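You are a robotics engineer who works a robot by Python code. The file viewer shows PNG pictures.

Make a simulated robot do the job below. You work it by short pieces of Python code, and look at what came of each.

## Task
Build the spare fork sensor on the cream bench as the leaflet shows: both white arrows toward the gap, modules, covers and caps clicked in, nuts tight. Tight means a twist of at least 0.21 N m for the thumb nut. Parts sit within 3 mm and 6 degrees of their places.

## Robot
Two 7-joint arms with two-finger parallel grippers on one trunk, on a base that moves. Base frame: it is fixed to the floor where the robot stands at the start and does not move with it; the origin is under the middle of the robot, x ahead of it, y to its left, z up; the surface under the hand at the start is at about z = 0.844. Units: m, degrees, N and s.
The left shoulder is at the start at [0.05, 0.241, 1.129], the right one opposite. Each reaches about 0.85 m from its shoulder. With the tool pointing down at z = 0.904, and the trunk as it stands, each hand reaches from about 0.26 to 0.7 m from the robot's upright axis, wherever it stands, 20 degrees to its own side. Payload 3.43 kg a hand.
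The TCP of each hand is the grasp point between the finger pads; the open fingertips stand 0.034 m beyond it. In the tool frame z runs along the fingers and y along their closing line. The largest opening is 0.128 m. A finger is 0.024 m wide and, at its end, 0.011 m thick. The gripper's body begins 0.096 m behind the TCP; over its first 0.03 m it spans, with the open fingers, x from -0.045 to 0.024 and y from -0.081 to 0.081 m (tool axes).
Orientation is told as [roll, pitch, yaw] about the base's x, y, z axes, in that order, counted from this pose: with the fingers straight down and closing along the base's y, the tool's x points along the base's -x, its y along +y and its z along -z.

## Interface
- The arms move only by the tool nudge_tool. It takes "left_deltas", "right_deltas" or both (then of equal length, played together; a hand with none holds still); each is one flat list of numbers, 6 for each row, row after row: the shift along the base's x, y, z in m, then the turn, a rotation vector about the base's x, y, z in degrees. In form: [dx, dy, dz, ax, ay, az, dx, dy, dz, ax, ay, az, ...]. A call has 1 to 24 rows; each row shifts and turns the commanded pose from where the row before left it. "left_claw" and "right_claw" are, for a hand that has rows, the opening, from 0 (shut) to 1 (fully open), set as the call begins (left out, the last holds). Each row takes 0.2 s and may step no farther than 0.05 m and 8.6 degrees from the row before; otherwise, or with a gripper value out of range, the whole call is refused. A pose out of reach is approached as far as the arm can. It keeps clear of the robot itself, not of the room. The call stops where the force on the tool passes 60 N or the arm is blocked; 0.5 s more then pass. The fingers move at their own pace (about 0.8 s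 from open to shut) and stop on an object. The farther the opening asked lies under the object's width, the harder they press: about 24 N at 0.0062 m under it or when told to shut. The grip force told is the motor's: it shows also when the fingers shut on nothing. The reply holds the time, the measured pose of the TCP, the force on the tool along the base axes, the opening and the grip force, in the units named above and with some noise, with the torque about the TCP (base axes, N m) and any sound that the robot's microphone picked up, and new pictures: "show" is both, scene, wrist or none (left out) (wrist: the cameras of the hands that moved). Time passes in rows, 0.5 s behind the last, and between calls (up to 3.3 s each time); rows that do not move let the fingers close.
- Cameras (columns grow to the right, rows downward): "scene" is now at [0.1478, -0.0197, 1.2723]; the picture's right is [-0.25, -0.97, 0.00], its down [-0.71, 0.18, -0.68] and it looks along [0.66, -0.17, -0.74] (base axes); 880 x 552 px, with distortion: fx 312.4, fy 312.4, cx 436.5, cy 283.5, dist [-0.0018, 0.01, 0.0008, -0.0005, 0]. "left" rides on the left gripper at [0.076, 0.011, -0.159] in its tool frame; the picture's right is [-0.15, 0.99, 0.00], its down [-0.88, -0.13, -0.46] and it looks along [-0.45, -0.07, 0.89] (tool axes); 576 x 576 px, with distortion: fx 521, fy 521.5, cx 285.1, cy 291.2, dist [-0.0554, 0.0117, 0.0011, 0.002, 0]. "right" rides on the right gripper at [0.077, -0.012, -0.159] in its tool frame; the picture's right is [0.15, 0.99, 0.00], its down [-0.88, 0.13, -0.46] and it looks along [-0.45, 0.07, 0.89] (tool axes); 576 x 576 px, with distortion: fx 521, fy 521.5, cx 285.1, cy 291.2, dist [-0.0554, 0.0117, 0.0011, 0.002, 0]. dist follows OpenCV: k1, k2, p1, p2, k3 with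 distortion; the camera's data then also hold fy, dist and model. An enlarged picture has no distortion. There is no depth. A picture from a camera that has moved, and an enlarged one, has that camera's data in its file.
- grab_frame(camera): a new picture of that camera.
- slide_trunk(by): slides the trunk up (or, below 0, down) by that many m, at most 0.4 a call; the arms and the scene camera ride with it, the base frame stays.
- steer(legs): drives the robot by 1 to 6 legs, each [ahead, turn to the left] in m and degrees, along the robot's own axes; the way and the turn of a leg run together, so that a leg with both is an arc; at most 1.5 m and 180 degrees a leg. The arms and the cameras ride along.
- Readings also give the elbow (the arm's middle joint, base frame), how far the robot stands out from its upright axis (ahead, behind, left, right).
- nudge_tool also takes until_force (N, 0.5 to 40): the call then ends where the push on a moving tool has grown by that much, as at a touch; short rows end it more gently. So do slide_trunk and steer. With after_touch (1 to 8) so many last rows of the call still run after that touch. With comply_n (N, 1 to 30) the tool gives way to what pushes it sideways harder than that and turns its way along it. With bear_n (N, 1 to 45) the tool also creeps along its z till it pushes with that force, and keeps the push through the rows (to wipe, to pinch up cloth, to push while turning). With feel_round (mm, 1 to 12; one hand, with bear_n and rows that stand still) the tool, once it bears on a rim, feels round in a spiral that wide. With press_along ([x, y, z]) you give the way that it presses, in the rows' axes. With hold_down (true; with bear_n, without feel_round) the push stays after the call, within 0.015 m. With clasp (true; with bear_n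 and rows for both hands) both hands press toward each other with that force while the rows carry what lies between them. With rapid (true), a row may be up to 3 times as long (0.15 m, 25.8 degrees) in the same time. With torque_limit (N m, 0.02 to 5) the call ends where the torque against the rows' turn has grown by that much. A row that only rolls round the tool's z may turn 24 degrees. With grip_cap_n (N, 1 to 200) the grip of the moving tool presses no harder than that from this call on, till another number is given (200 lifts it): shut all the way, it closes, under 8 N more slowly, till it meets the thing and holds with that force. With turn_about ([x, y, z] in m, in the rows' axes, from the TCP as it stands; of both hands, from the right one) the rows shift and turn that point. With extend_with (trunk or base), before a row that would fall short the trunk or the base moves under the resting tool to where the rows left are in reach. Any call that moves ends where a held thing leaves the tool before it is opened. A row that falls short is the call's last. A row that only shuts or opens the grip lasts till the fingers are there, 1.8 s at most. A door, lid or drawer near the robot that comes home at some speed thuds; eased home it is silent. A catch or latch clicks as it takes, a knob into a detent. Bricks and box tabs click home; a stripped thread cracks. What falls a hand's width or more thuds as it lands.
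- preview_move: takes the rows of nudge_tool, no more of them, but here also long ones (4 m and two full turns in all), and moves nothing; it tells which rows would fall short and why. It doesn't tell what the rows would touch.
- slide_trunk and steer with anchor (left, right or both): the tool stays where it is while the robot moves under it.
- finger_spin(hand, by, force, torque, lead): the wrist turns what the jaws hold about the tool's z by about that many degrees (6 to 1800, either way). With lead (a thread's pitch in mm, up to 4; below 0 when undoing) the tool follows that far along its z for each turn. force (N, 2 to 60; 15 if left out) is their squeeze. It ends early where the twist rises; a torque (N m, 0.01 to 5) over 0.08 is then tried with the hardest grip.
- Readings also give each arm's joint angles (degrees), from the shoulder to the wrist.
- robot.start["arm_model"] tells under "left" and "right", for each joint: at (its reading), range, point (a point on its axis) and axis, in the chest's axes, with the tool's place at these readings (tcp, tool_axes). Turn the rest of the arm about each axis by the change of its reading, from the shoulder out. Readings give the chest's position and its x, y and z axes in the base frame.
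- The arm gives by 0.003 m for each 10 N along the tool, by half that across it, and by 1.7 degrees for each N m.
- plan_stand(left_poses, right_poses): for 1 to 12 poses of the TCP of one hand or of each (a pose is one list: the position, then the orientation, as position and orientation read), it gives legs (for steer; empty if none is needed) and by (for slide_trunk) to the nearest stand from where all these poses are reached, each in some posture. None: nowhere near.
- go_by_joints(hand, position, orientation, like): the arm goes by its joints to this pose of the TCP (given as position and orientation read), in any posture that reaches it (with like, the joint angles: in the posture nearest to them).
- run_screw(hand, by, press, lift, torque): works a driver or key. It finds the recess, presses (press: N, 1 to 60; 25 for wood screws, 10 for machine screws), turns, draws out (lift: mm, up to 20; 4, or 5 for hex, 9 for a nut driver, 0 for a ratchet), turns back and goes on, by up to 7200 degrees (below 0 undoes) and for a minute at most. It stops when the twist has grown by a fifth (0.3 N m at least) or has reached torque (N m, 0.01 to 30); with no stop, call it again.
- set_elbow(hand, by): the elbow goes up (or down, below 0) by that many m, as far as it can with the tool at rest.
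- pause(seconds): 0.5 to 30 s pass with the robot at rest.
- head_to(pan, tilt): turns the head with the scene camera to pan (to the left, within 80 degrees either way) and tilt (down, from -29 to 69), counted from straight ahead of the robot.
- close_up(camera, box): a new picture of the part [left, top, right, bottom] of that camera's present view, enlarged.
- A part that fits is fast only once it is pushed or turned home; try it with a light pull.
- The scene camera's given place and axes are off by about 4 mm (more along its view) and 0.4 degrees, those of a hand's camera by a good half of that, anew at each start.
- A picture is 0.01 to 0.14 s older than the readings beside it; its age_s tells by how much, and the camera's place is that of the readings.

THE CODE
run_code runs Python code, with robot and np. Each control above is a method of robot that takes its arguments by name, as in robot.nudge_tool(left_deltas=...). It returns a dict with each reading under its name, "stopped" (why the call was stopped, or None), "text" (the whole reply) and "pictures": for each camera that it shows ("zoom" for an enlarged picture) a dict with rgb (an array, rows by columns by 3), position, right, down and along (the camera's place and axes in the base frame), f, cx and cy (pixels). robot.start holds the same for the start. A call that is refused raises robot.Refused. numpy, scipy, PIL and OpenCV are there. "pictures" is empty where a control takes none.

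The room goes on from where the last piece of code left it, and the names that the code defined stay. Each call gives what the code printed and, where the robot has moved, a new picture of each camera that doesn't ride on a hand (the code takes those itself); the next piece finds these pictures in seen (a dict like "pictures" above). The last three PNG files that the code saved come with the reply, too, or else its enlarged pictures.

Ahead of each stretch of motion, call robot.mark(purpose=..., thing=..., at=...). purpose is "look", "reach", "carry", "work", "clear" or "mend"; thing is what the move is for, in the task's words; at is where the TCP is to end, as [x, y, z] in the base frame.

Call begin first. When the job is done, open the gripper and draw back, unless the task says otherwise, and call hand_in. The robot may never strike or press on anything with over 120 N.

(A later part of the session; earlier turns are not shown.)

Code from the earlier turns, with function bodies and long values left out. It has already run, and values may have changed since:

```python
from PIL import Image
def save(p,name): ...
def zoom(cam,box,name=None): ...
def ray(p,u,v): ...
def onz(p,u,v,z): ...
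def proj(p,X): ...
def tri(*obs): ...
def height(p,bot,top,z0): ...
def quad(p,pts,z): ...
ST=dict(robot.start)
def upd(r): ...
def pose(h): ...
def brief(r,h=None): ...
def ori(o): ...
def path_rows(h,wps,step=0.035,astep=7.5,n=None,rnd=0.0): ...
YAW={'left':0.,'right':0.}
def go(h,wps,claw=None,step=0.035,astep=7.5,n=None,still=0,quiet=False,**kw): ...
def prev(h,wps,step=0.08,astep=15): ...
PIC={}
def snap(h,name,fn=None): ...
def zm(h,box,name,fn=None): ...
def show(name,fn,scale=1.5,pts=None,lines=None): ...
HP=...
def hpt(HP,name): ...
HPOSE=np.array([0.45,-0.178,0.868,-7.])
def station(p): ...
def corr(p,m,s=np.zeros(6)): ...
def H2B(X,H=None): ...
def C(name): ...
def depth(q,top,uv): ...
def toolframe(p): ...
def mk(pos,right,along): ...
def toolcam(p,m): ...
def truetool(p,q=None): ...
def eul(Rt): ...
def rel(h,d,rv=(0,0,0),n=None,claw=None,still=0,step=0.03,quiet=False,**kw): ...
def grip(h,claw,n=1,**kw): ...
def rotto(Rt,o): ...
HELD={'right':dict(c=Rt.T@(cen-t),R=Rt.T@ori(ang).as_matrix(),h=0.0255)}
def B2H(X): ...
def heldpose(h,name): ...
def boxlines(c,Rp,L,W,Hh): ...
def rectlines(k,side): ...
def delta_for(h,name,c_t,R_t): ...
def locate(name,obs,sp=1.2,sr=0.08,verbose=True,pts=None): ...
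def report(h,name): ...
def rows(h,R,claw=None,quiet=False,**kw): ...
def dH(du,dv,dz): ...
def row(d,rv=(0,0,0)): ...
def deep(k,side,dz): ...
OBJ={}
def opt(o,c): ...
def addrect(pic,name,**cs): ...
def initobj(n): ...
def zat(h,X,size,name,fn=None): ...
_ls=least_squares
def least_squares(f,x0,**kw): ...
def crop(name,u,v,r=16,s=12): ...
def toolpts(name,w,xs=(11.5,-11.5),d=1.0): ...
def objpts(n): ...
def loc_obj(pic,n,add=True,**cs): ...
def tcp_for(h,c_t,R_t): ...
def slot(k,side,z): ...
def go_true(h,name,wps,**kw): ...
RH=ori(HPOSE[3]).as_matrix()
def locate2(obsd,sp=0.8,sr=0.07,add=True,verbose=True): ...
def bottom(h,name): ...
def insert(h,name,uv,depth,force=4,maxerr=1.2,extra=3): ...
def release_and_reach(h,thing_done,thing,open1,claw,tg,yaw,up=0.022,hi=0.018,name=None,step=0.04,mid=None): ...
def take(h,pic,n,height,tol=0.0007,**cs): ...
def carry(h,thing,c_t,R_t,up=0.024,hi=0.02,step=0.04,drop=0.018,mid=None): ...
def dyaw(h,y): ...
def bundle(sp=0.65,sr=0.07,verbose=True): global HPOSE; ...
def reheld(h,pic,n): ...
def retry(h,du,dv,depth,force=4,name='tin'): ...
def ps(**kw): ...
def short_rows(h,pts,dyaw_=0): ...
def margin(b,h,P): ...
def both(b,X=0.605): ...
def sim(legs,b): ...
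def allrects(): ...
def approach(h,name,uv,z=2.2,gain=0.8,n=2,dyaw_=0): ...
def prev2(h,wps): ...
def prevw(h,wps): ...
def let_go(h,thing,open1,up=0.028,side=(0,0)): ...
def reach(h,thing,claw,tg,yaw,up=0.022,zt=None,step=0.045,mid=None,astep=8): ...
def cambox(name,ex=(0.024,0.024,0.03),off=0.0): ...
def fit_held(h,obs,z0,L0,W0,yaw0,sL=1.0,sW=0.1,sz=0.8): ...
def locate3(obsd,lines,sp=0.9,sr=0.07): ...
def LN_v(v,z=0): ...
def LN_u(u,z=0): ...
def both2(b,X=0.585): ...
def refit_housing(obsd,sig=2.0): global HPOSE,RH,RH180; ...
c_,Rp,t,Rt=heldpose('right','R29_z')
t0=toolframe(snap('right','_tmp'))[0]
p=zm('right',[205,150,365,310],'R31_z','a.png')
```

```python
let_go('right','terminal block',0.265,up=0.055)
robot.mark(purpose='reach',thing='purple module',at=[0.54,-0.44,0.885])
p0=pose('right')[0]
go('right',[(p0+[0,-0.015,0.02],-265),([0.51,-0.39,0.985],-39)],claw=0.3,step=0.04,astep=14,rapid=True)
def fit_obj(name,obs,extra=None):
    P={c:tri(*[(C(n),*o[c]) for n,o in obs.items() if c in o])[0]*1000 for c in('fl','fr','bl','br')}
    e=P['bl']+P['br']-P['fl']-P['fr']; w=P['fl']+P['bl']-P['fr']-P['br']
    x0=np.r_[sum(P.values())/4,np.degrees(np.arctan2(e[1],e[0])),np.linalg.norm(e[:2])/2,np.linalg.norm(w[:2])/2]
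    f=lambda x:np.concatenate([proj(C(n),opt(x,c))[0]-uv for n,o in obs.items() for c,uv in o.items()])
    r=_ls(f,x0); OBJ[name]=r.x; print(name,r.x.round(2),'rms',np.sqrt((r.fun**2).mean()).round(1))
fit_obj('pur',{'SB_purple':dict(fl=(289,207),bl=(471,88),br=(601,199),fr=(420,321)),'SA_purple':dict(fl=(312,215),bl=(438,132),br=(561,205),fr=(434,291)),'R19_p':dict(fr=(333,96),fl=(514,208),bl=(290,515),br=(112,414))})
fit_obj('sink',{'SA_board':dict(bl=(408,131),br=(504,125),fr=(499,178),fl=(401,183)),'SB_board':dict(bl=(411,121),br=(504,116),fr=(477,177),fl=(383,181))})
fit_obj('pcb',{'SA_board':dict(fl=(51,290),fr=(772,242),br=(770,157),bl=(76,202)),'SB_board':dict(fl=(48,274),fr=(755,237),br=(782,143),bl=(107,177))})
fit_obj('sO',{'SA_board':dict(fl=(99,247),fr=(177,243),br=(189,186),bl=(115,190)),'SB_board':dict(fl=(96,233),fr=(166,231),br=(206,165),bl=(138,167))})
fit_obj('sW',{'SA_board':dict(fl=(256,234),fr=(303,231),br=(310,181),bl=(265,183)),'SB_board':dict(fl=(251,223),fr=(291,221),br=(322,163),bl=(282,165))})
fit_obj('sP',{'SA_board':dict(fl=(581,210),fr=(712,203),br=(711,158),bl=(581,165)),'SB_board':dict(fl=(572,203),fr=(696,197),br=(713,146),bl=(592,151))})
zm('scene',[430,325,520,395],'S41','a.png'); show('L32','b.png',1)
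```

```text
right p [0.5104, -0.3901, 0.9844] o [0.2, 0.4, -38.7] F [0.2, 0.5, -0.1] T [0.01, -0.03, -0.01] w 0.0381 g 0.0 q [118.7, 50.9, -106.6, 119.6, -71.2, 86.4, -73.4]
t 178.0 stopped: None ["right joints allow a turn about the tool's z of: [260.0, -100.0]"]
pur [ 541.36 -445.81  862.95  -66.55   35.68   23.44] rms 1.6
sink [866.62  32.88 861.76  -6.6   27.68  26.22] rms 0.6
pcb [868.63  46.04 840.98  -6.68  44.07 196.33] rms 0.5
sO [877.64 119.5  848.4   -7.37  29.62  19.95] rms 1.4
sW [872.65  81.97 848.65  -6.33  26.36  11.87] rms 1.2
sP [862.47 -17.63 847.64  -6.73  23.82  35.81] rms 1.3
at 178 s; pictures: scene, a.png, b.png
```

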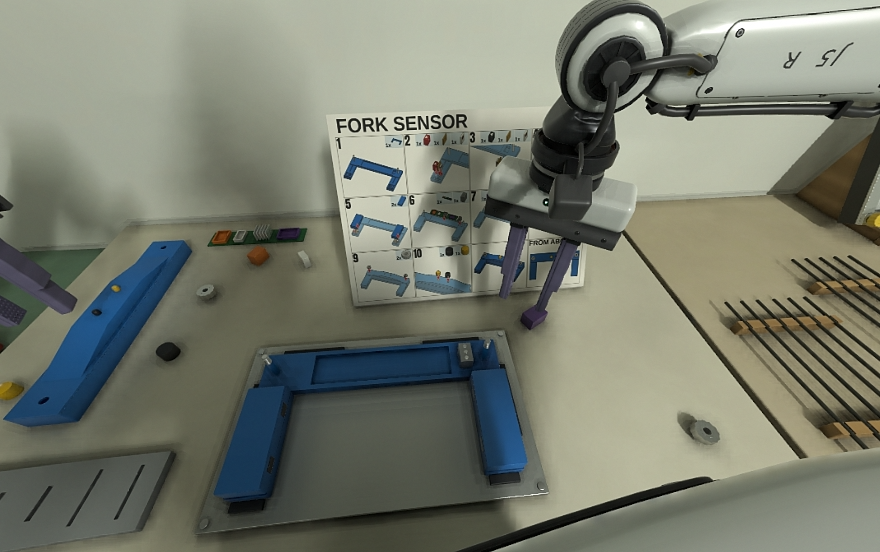

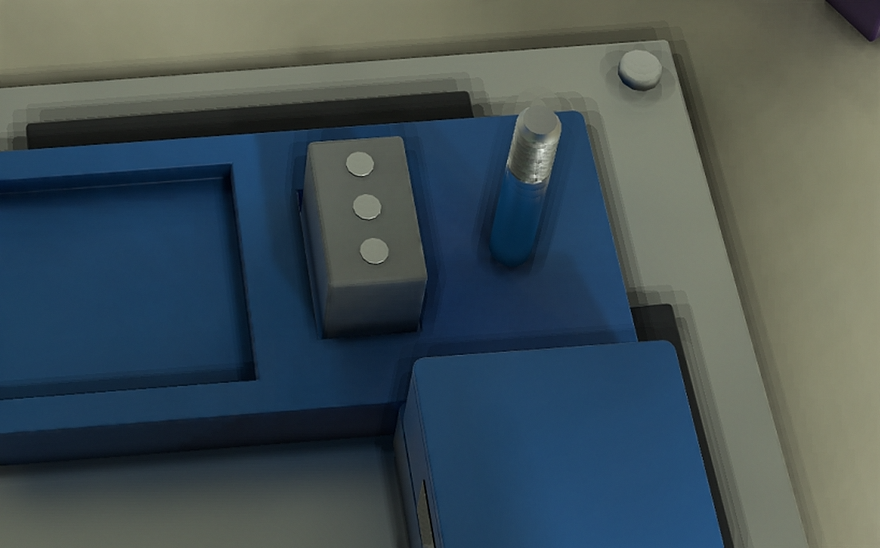

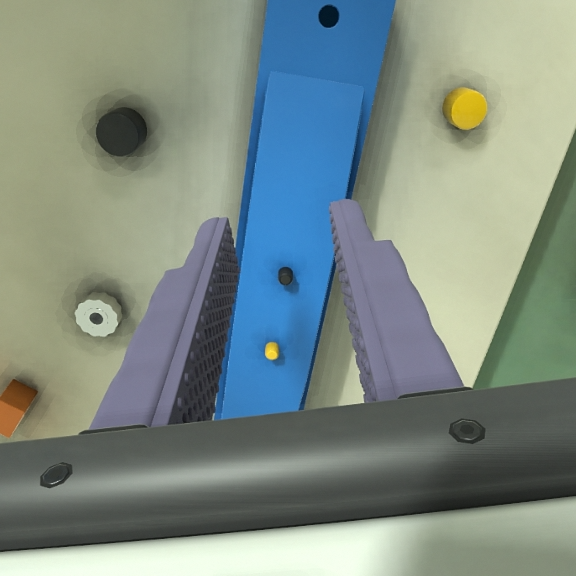

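```python
zm('left',[70,80,170,180],'L32_capK'); zm('left',[415,60,515,160],'L32_capY'); zm('left',[50,268,150,368],'L32_nut'); zm('left',[210,245,350,385],'L32_posts'); zm('left',[250,0,410,160],'L32_hole')
zat('right',OBJ['pur'][:3]/1000,120,'R32_p')
robot.mark(purpose='reach',thing='main board',at=[0.861,0.033,0.885])
r=upd(robot.steer(legs=[[0,-18.2]])); brief(r); print(ST['robot x, y, heading'])
YAW['left']=ST['left_orientation'][2]; YAW['right']=ST['right_orientation'][2]
robot.mark(purpose='look',thing='main board and housing')
r=upd(robot.head_to(pan=18,tilt=52)); print(ST['head pan, tilt'])
snap('left','L33','a.png')
k=OBJ['sink']; Rk=ori([0,-10,k[3]]); zt_=Rk.apply([0,0,-1]); tip=k[:3]/1000-[0,0,0.0105]; tg=tip-0.034*zt_; print(tg)
e=[0,-10,k[3]]
pl=H2B([0.0575,-0.0133,0.0075])-0.034*ori([0,-10,HPOSE[3]]).apply([0,0,-1])
print(prevw('left',[(tg+[-0.005,0,0.04],e),(tg,e),(tg+[-0.01,0,0.06],e),([0.58,0,0.97],e),(pl+[0,0,0.07],e),(pl,e)]))
```

```text
left p [0.7233, 0.0475, 0.9805] o [-0.1, 0.0, -7.2] F [0.0, 0.7, 0.1] T [0.0, -0.02, 0.0] w 0.0381 g 0.1 q [105.0, 58.1, -97.5, 79.7, -83.2, 96.6, -150.1]
right p [0.4344, -0.5014, 0.9839] o [0.1, 0.4, -57.0] F [-0.4, -1.0, 0.7] T [0.04, 0.02, -0.01] w 0.0381 g 0.1 q [118.6, 50.8, -106.6, 119.5, -71.2, 86.4, -73.2]
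t 179.5 stopped: None []
[0.1272, -0.2017, -15.4]
[18.0, 52.1]
[0.8608 0.0336 0.8847]
every row is in reach
at 181 s; pictures: scene, a.png
```

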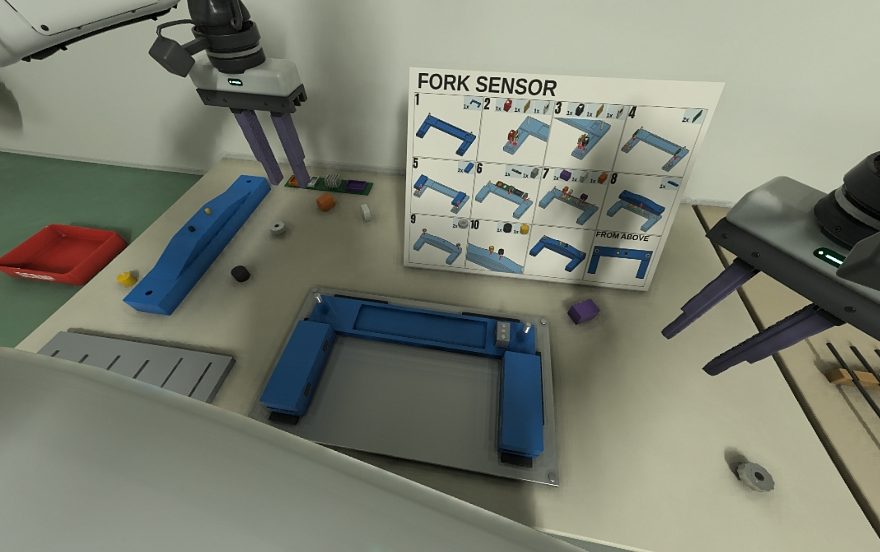

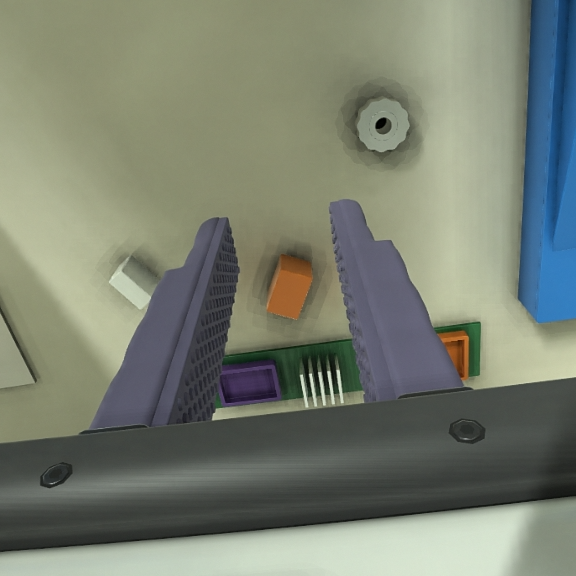

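```python
zat('left',[0.7,0.108,0.853],100,'L33_nut'); zat('left',OBJ['org'][:3]/1000,100,'L33_org'); zat('left',k[:3]/1000,150,'L33_sink')
e=[0,-8,OBJ['pcb'][3]]; zt_=ori(e).apply([0,0,-1]); tip=k[:3]/1000-[0,0,0.011]; tg=tip-0.034*zt_
txt=prevw('left',[(tg+[-0.005,0,0.04],e),(tg+[0.005,0,0],e),(tg+[-0.01,0,0.06],e)]); print(txt)
if 'every row' in txt:
    robot.mark(purpose='reach',thing='main board',at=list(tg))
    snap('left','_tmp'); go_true('left','_tmp',[(tg+[-0.008,0,0.045],e),(tg+[0,0,0.022],e),(tg,e)],claw=0.29,step=0.03,still=1)
    snap('left','L34','a.png'); zm('left',[205,160,365,320],'L34_z','b.png'); zat('scene',k[:3]/1000,70,'S42','c.png')
```

```text
every row is in reach
left p [0.8644, 0.0315, 0.8856] o [0.2, -7.9, -6.9] F [-1.0, -0.4, 3.2] T [-0.11, 0.05, -0.02] w 0.0376 g 0.5 q [90.7, 34.6, -95.8, 34.7, -86.5, 79.6, -171.1]
t 182.7 stopped: None ["left joints allow a turn about the tool's z of: [0.0, -340.0]"]
at 183 s; pictures: scene, a.png, b.png, c.png
```

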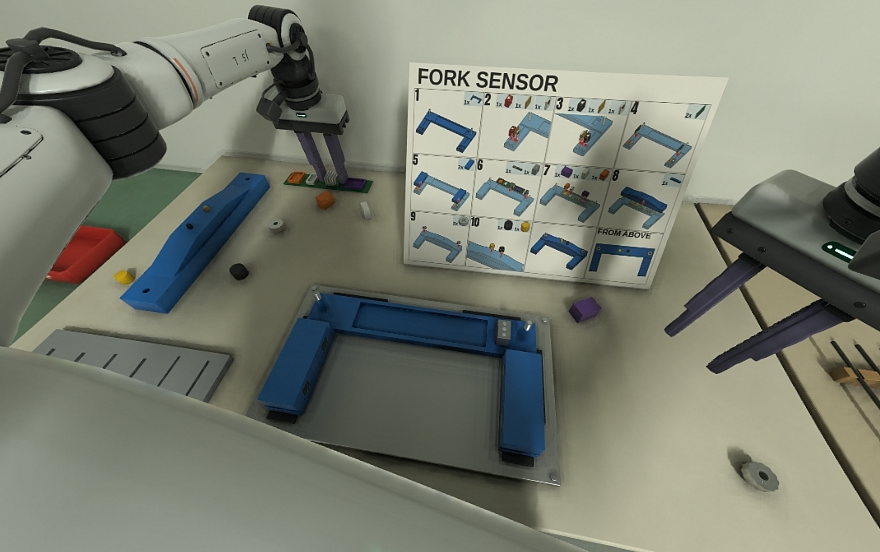

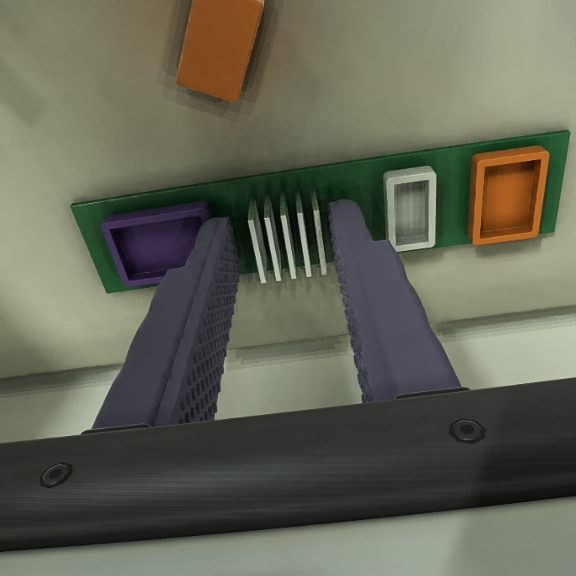

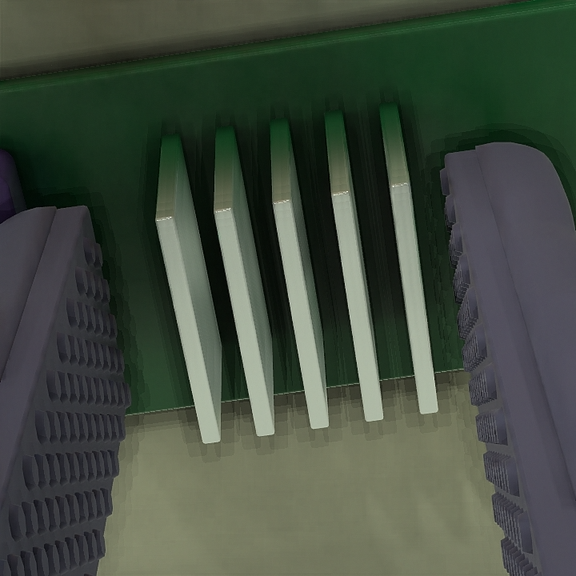

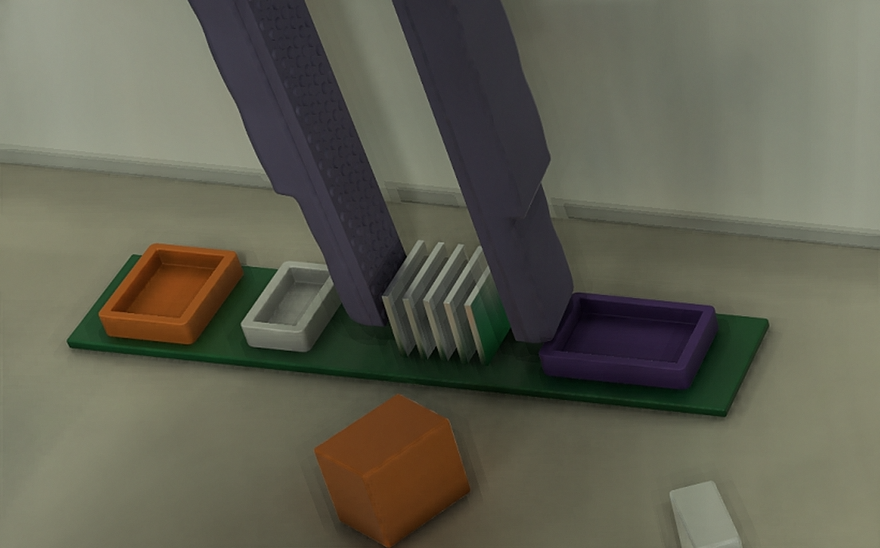

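```python
x,c,Rr=fit_held('left',[('L34_z','fr',(155,218)),('L34_z','fl',(409,181)),('L34_z','bl',(438,412)),('L34_z','br',(202,444))],861.7,28,26.2,-6.7,sL=0.4,sW=0.4,sz=1.0)
t,Rt=truetool(PIC['L34_z']); tipnow=t+Rt@[0,0,0.034]; print('tip',tipnow, 'sink',x[:3])
d=np.r_[(x[:2]/1000-tipnow[:2])*[0.6,0.85],0.003]; print(d)
rel('left',d,n=1,still=1)
grip('left',0)
snap('left','L35','a.png'); zm('left',[40,170,190,320],'L35_r','b.png'); zm('left',[426,110,576,260],'L35_l','c.png'); zm('left',[205,160,365,320],'L35_z')
```

```text
rect [866.93  32.77 861.76  -6.71  28.18  26.07] res [-0.6  0.1  0.5  0.3 -0.3 -0.2  0.5 -0.2] in tool [-0.54  2.04 23.45] tool [ 0.09 -7.89 -6.78]
tip [0.8676 0.0307 0.8512] sink [866.9251  32.7746 861.7636]
[-0.0004  0.0018  0.003 ]
left p [0.8634, 0.0341, 0.8865] o [0.3, -7.9, -6.9] F [-1.0, -0.4, 0.2] T [0.0, 0.03, -0.01] w 0.0376 g 0.1 q [90.9, 35.1, -95.8, 35.2, -86.6, 79.7, -171.1]
t 183.6 stopped: None ["left joints allow a turn about the tool's z of: [0.0, -340.0]"]
left p [0.8634, 0.0341, 0.8866] o [0.3, -7.9, -6.9] F [-0.1, -0.3, -0.9] T [0.02, -0.02, -0.03] w 0.0252 g 24.1 q [90.9, 35.1, -95.8, 35.2, -86.6, 79.7, -171.1]
t 184.3 stopped: None ["left joints allow a turn about the tool's z of: [0.0, -340.0]"]
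at 184 s; pictures: scene, a.png, b.png, c.png
```

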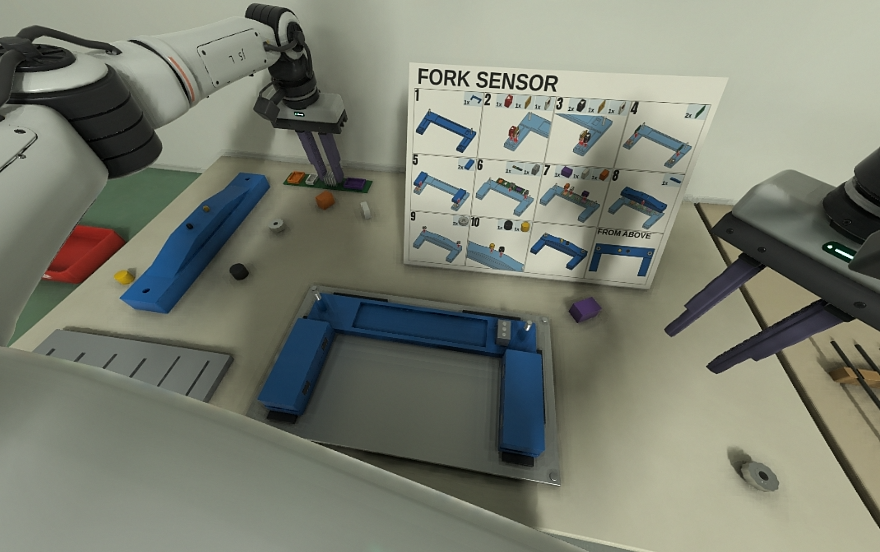

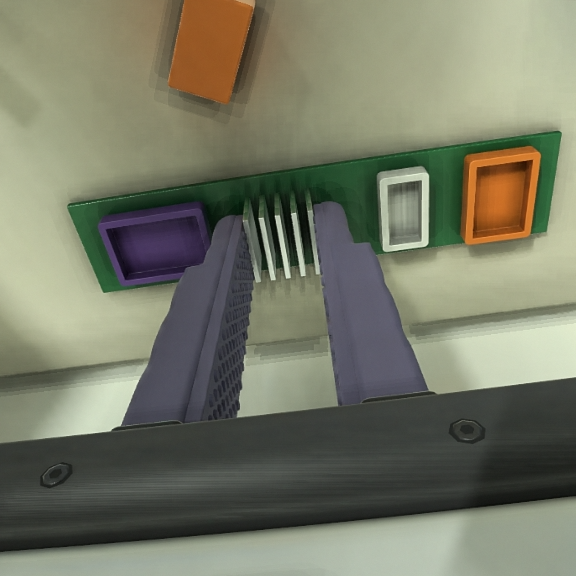

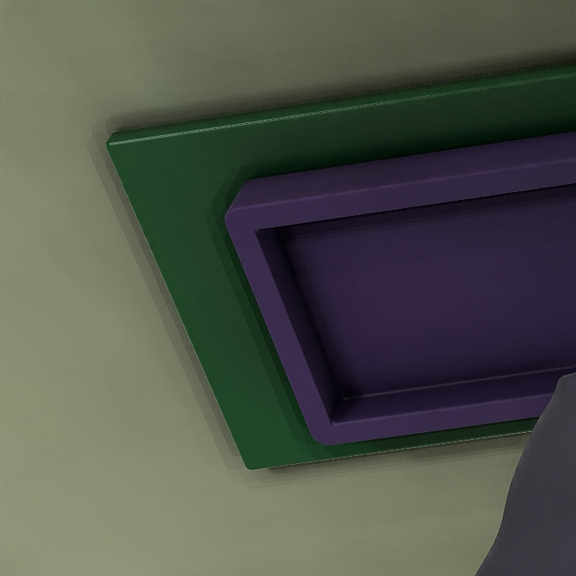

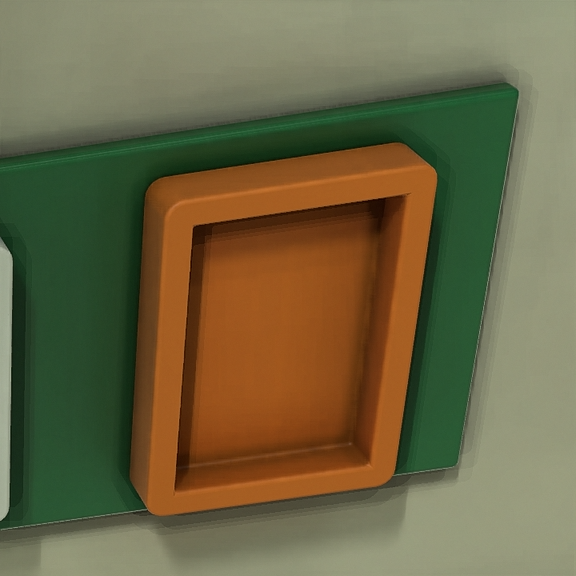

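```python
zm('left',[350,150,470,270],'L35_w','c.png'); zm('left',[95,180,225,310],'L35_p','b.png')
x,c,Rr=fit_held('left',[('L35_r','fr',(105,143)),('L35_r','br',(247,470)),('L35_l','fl',(520,91)),('L35_l','bl',(459,467))],841.7,44,196,-6.7,sL=0.5,sW=0.5,sz=0.8)
PCB=x.copy(); HELD['left']=dict(c=c,R=Rr,h=0.002)
tg,e=tcp_for('left',slot('main','0',0.002+0.009),RH); print(tg,e)
p0=toolframe(snap('left','_tmp'))[0]
W=[(p0+[-0.003,0,0.025],None),(p0+[-0.04,0,0.055],None),([0.62,0.015,0.975],list(e)),([0.52,-0.04,0.985],list(e)),(np.r_[tg[:2]+[0,0.012],0.985],list(e)),(tg+[0,0,0.04],list(e)),(tg,list(e))]
print(prevw('left',W))
```

```text
rect [867.42  46.56 841.93  -6.77  43.64 196.17] res [-0.2  0.   0.4  0.2  0.9 -0.1 -1.3 -0.1] in tool [ 1.81 12.94 45.26] tool [ 0.1  -7.87 -6.86]
[ 0.4935 -0.2013  0.9176] [ 0.1013 -7.8735 -7.0576]
every row is in reach
at 184 s; pictures: scene, c.png, b.png
```

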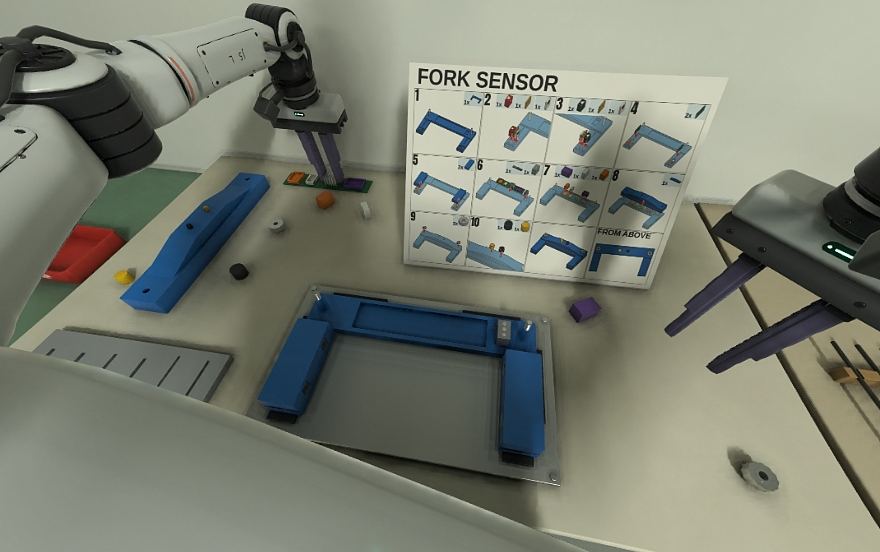

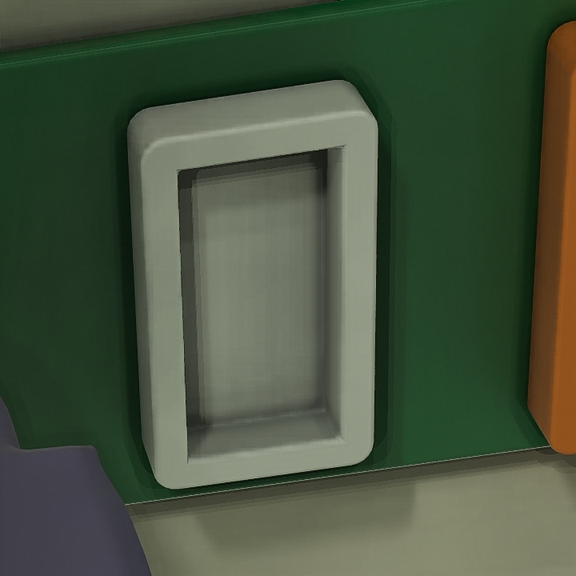

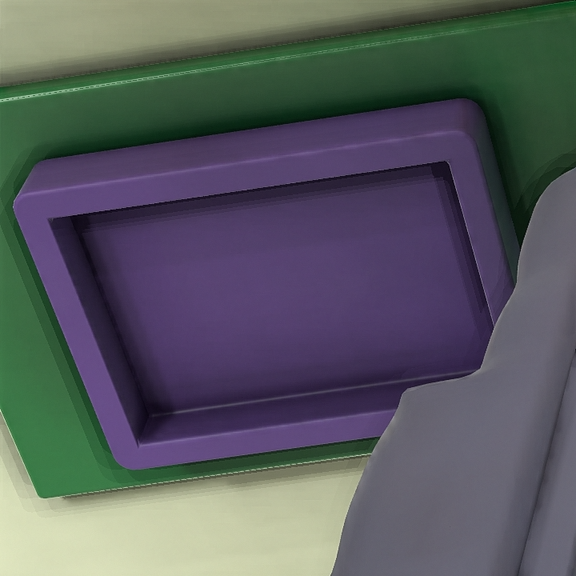

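```python
def inboard(n,pts,z): return np.array([ori(PCB[3]).inv().apply(onz(C(n),u,v,z/1000)*1000-PCB[:3]) for u,v in pts])
for zz in(848.4,849):
  for n,pts in dict(L35_l=[(192,226),(409,193),(371,466),(174,492)],L35_w=[(177,171),(346,145),(345,441),(187,464)],L35_p=[(46,218),(450,160),(138,447)]).items():
    P=inboard(n,pts,zz); print(zz,n,'u',P[:,0].round(1),'v',P[:,1].round(1))
robot.mark(purpose='carry',thing='main board',at=list(tg-[0,0,0.013]))
go_true('left','_tmp',W,step=0.04,still=1)
snap('left','L36','a.png'); zm('left',[40,140,200,300],'L36_r','b.png'); zm('left',[416,80,576,240],'L36_l','c.png')
```

```text
848.4 L35_l u [-15.4 -15.5  16.   15.8] v [63.7 85.2 85.2 63.8]
848.4 L35_w u [-13.3 -13.5  14.2  14.4] v [29.5 43.1 43.2 29.5]
848.4 L35_p u [-12.4 -12.4  13.2] v [-83.3 -45.6 -83.3]
849 L35_l u [-15.7 -15.8  15.6  15.5] v [63.4 84.9 84.9 63.5]
849 L35_w u [-13.6 -13.7  13.9  14. ] v [29.4 42.9 43.  29.4]
849 L35_p u [-12.7 -12.6  12.9] v [-83.1 -45.4 -83. ]
left p [0.4949, -0.1989, 0.9161] o [0.2, -7.9, -6.9] F [-0.2, -0.2, -0.4] T [0.0, 0.0, -0.04] w 0.0252 g 24.0 q [103.2, 33.7, -99.0, 126.8, -90.0, 83.9, -78.5]
t 188.5 stopped: None ["left joints allow a turn about the tool's z of: [90.0, -250.0]"]
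at 189 s; pictures: scene, a.png, b.png, c.png
```

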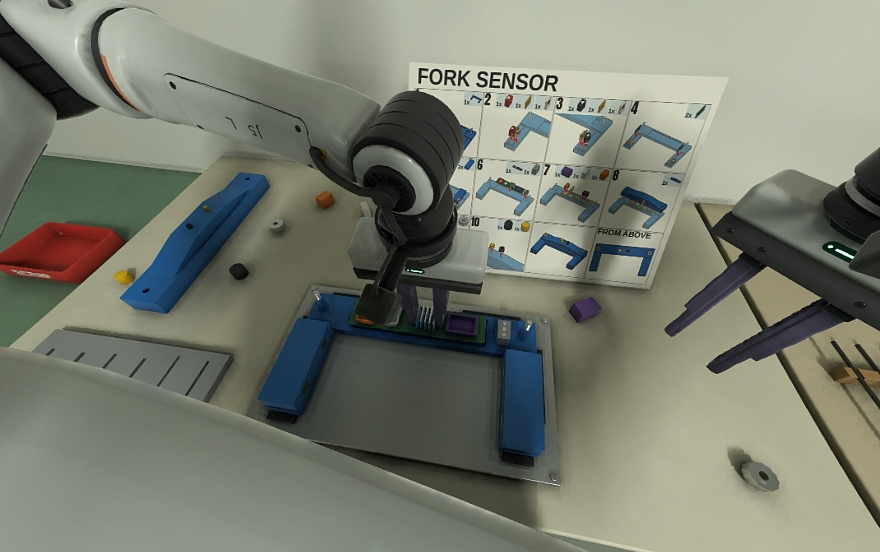

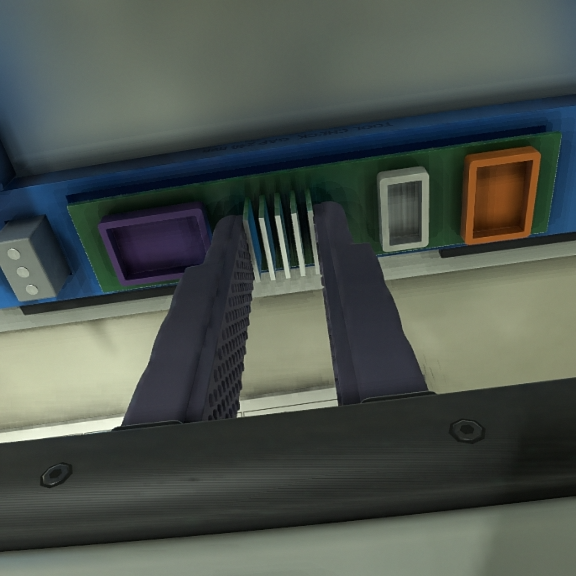

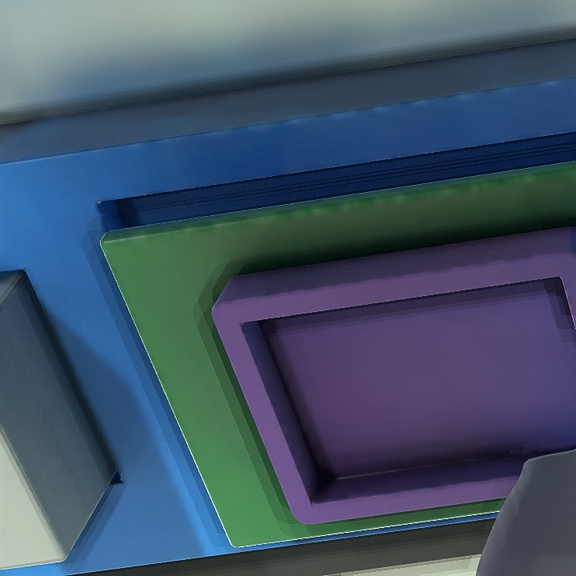

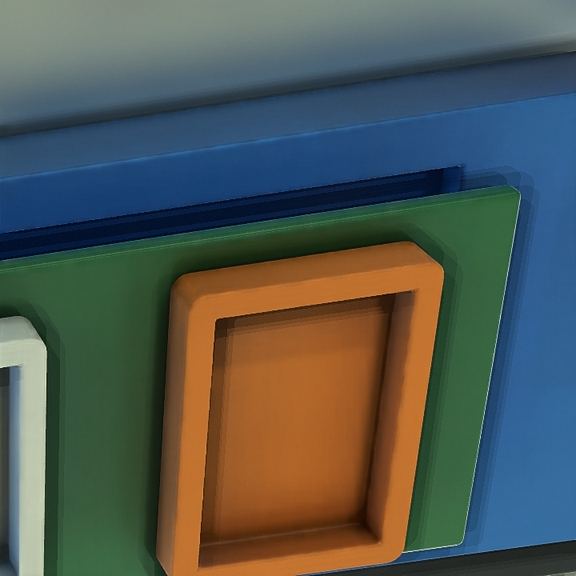

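```python
locate2({'L36_r':{'main.0.fr':(95,202),'term.0.bl':(125,484)},'L36_l':{'main.0.fl':(464,164)}},add=False,sp=0.9,sr=0.1)
report('left','L36_r'); print(HP['main'])
c_,Rp,t,Rt=heldpose('left','L36_r'); ln=boxlines(c_,Rp,0.0437,0.1962,0.002)+rectlines('main','0')
show(C('L36_r'),'a.png',1.3,lines=ln); show(C('L36_l'),'b.png',1.3,lines=ln)
zm('scene',[440,295,530,360],'S43','c.png')
```

```text
station [-1.86  0.68 -0.29  0.07  0.08 -0.1 ] res px [ 1.6  1.5 -3.9 -1.8  0.2 -0.1]
tool [ 0.4939 -0.1986  0.9161] [ 0.14 -7.82 -6.93] | bottom in H [57.7   2.83  7.54] rot in H [0.04 0.06 0.14]
[ 57.7011   0.1495  44.8173 197.3549]
at 189 s; pictures: a.png, b.png, c.png
```

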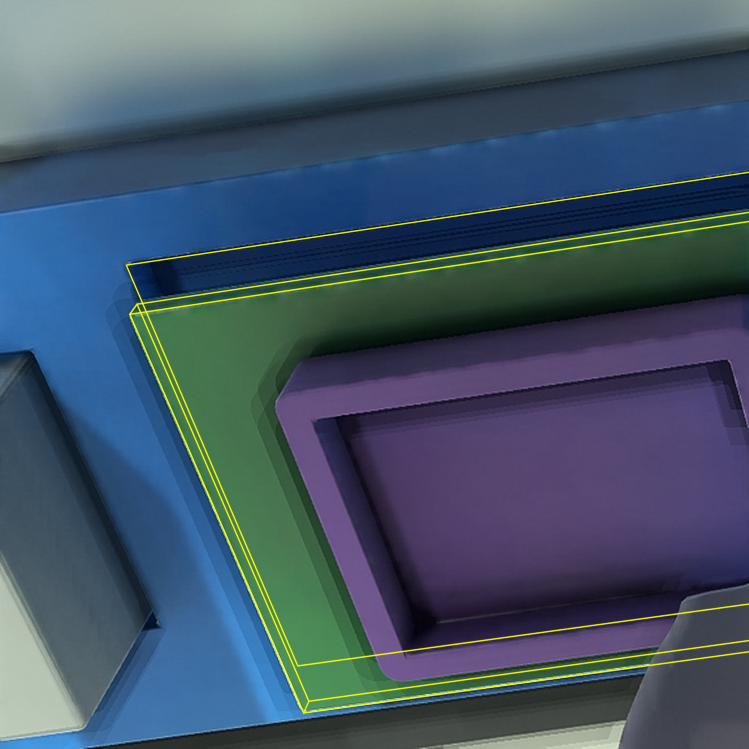

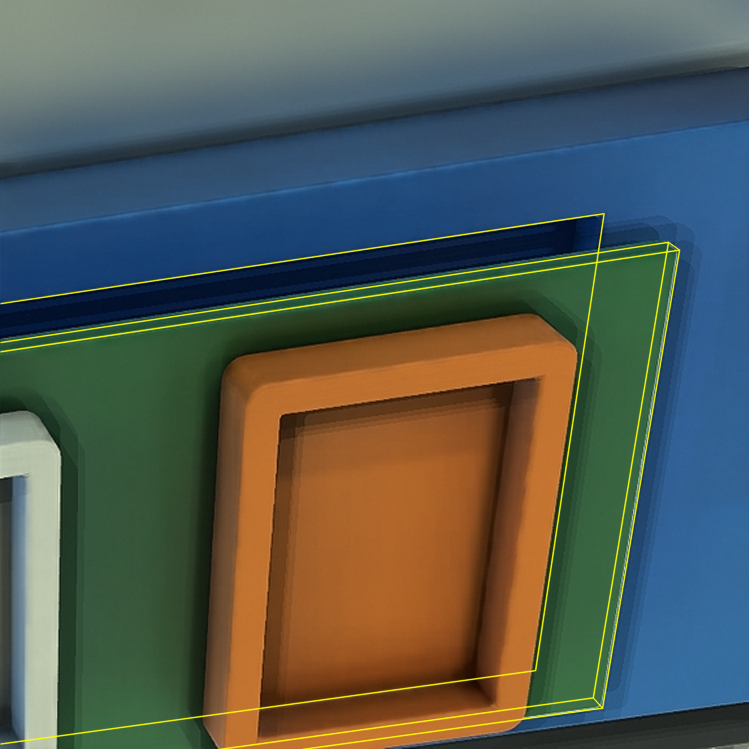

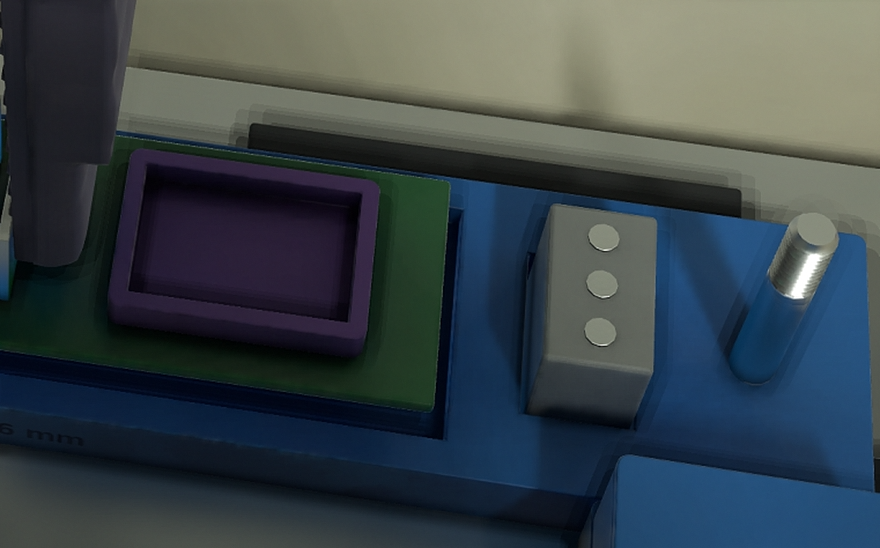

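```python
approach('left','L36_r',HP['main'][:2],gain=0.8,z=2.0,dyaw_=-0.1)
zm('left',[40,140,200,300],'L37_r','b.png'); zm('left',[416,80,576,240],'L37_l','c.png')
```

```text
cmd [-0.26 -2.13 -5.54]
left p [0.4937, -0.2016, 0.9098] o [0.3, -7.9, -6.9] F [-0.1, -0.3, -0.9] T [-0.02, 0.0, 0.0] w 0.0252 g 23.9 q [102.7, 33.1, -99.4, 126.4, -90.6, 83.6, -78.2]
t 189.2 stopped: None ["left joints allow a turn about the tool's z of: [90.0, -250.0]"]
at 189 s; pictures: scene, b.png, c.png
```

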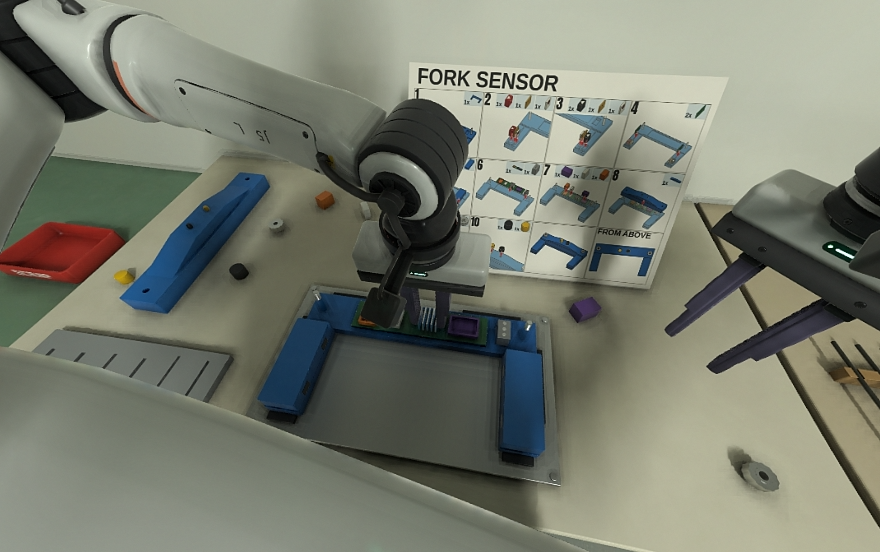

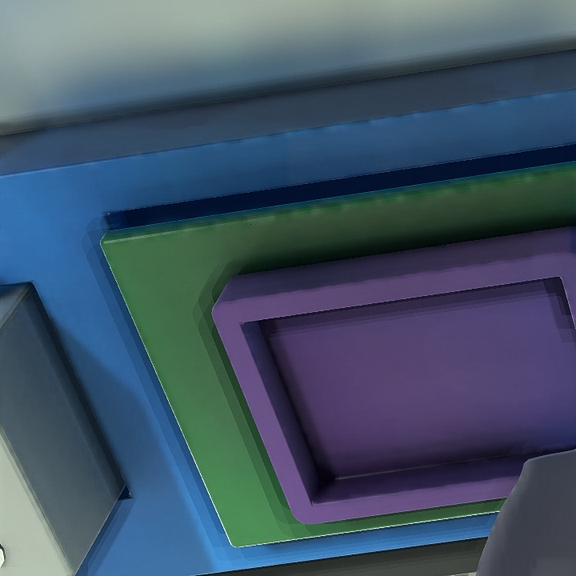

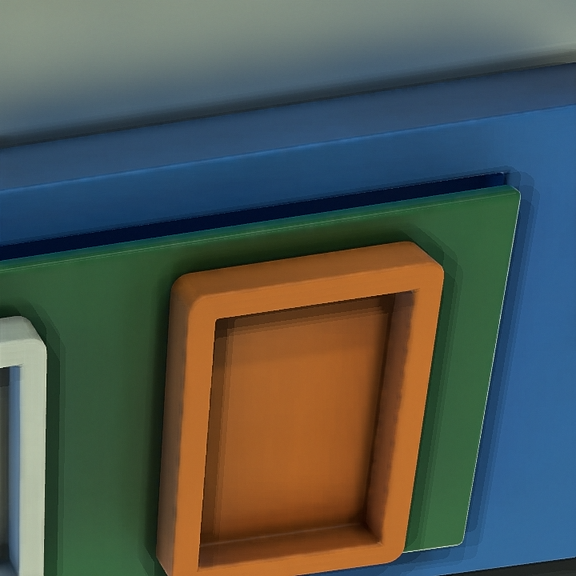

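```python
locate2({'L37_r':{'main.0.fr':(103,214),'term.0.bl':(133,498)},'L37_l':{'main.0.fl':(511,171)}},add=False,sp=0.9,sr=0.12)
report('left','L37_r')
c_,Rp,t,Rt=heldpose('left','L37_r'); ln=boxlines(c_,Rp,0.0437,0.1962,0.002)+rectlines('main','0')
zm('left',[52,180,102,230],'t1'); zm('left',[526,105,576,155],'t2')
Image.fromarray(np.hstack([PIC['t1']['rgb'],PIC['t2']['rgb']])).save('a.png')
show(C('t1'),'b.png',1,lines=ln); show(C('t2'),'c.png',1,lines=ln)
```

```text
station [-0.63  0.85 -0.64  0.    0.02 -0.03] res px [ 2.6  0.4 -3.8 -0.3  0.  -0.2]
tool [ 0.4939 -0.2017  0.9112] [ 0.26 -7.8  -6.87] | bottom in H [58.08 -0.15  2.66] rot in H [0.15 0.08 0.21]
at 189 s; pictures: a.png, b.png, c.png
```

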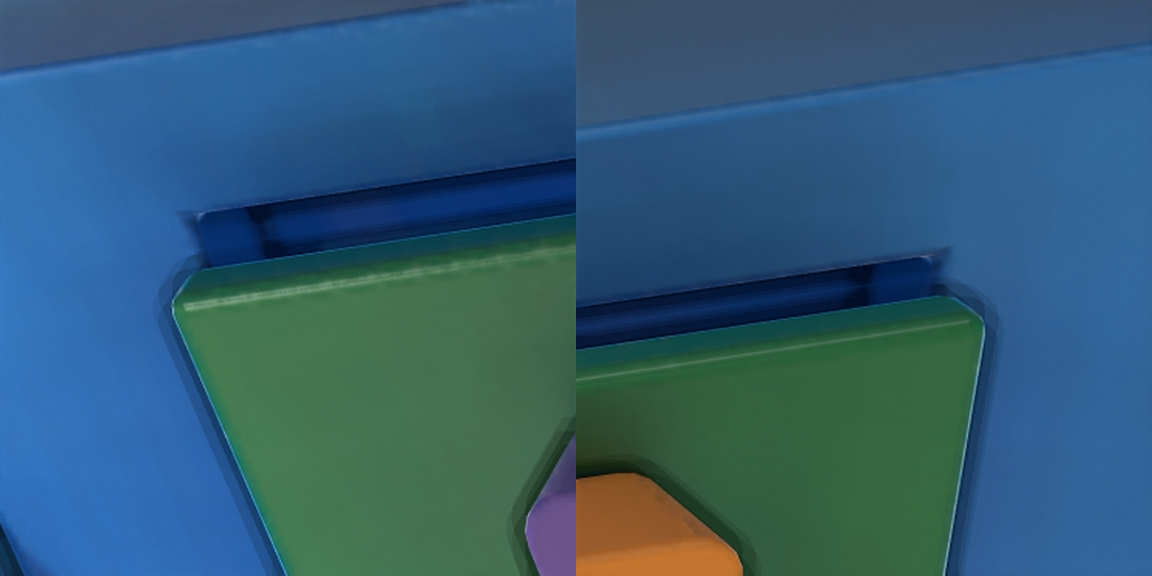

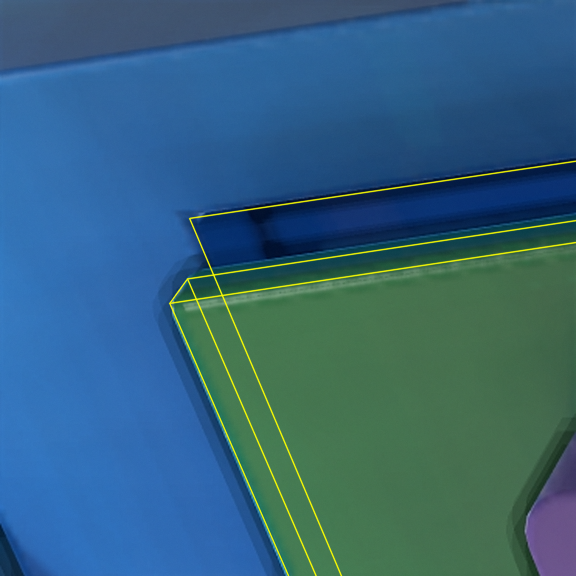

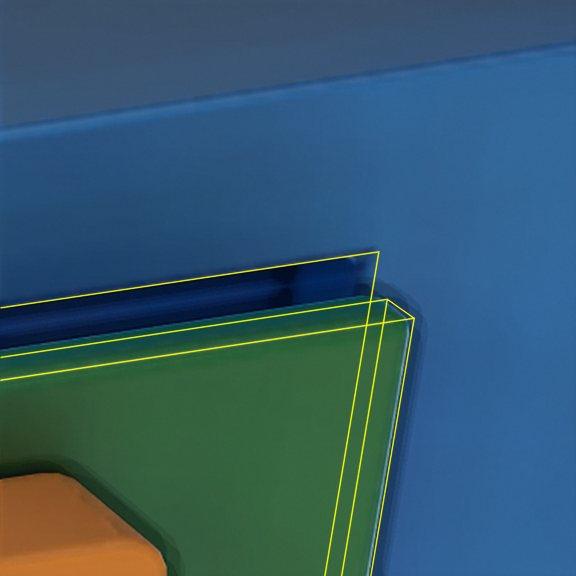

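```python
print(HP); print(HELD['left']); report('left','L37_r')
snap('left','L38','a.png'); snap('scene','S38','b.png')
```

```text
{'mod': array([-62.    , 155.1478,  24.9544,  16.099 ]), 'ap': array([-62.0153, 140.1788,  31.1652,   5.1193]), 'lens': array([-62.0145, 132.2315,  21.109 ,   6.0318]), 'brd': array([-10.0585, 146.1546,  50.9831,   4.0395]), 'term': array([  57.9223, -120.1646,   30.9323,   19.0311]), 'main': array([ 57.7011,   0.1495,  44.8173, 197.3549]), 'stud': array([ 57.8807, 149.2267,  44.7847,  -0.    ])}
{'c': array([0.0018, 0.0129, 0.0453]), 'R': array([[-0.9906,  0.0015, -0.137 ],
       [ 0.0013,  1.    ,  0.0018],
       [ 0.137 ,  0.0016, -0.9906]]), 'h': 0.002}
tool [ 0.4939 -0.2017  0.9112] [ 0.26 -7.8  -6.87] | bottom in H [58.08 -0.15  2.66] rot in H [0.15 0.08 0.21]
at 189 s; pictures: a.png, b.png
```

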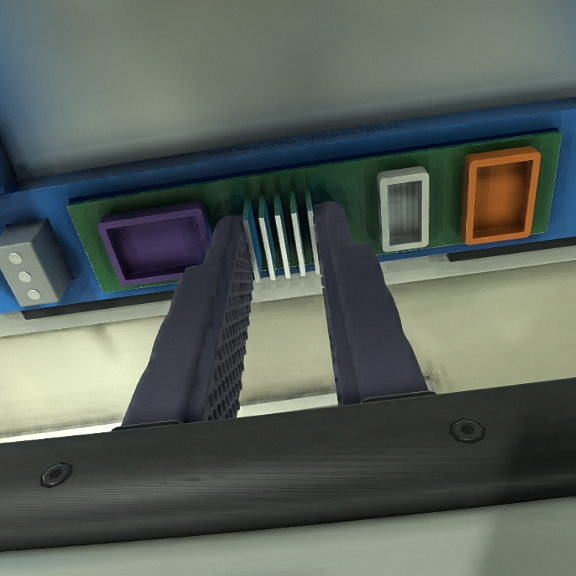

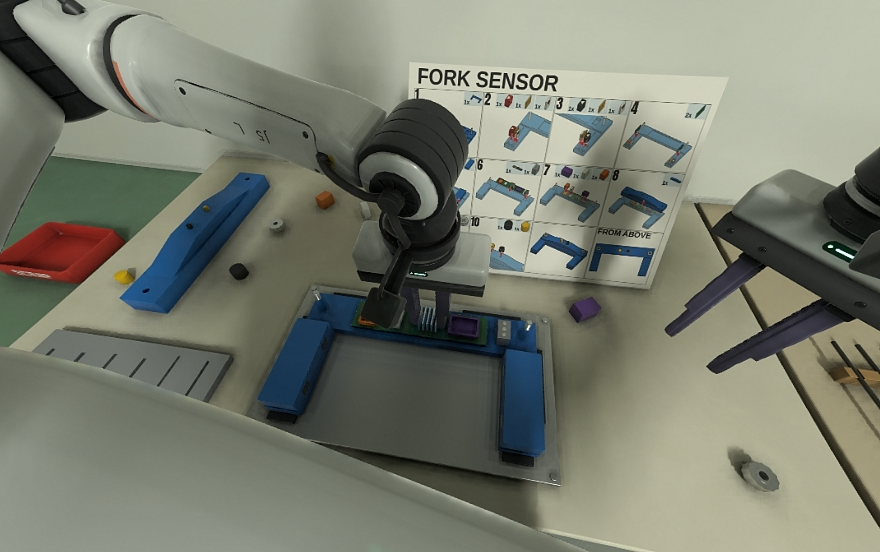

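```python
h='left'
p0=pose(h)[0]
robot.mark(purpose='carry',thing='main board',at=[float(x) for x in p0+[0,0,-0.0066]])
R=[row(dH(-0.35,0.28,-0.6),[0,0,-0.2]),row([0,0,0])]+[row(dH(0,0,-1.8))]*5
r=rows(h,R,until_force=5); YAW[h]-=0.2
p=snap(h,'L39','a.png'); dz=(toolframe(p)[0]-toolframe(PIC['L37_r'])[0])*1000
print('moved',dz.round(2),'bottom z now',round(2.66+dz[2],2))
zm(h,[30,160,190,320],'L39_r','b.png'); zm(h,[420,110,576,266],'L39_l','c.png')
```

```text
left p [0.4945, -0.2025, 0.9079] o [0.1, -8.1, -7.3] F [0.1, 1.2, 0.4] T [-0.06, -0.03, 0.03] w 0.0252 g 23.7 q [102.1, 33.0, -99.7, 126.5, -91.4, 83.3, -78.4]
t 191.0 stopped: stopped in row 7 (left hand): the force on the tool changed by as much as was asked; the commanded pose now lies on the row's line, as far along as the tool got ["left joints allow a turn about the tool's z of: [90.0, -250.0]", "stopped in row 7 (left hand): the force on the tool changed by as much as was asked; the commanded pose now lies on the row's line, as far along as the tool got"]
moved [-0.41 -0.07 -2.56] bottom z now 0.1
at 191 s; pictures: scene, a.png, b.png, c.png
```

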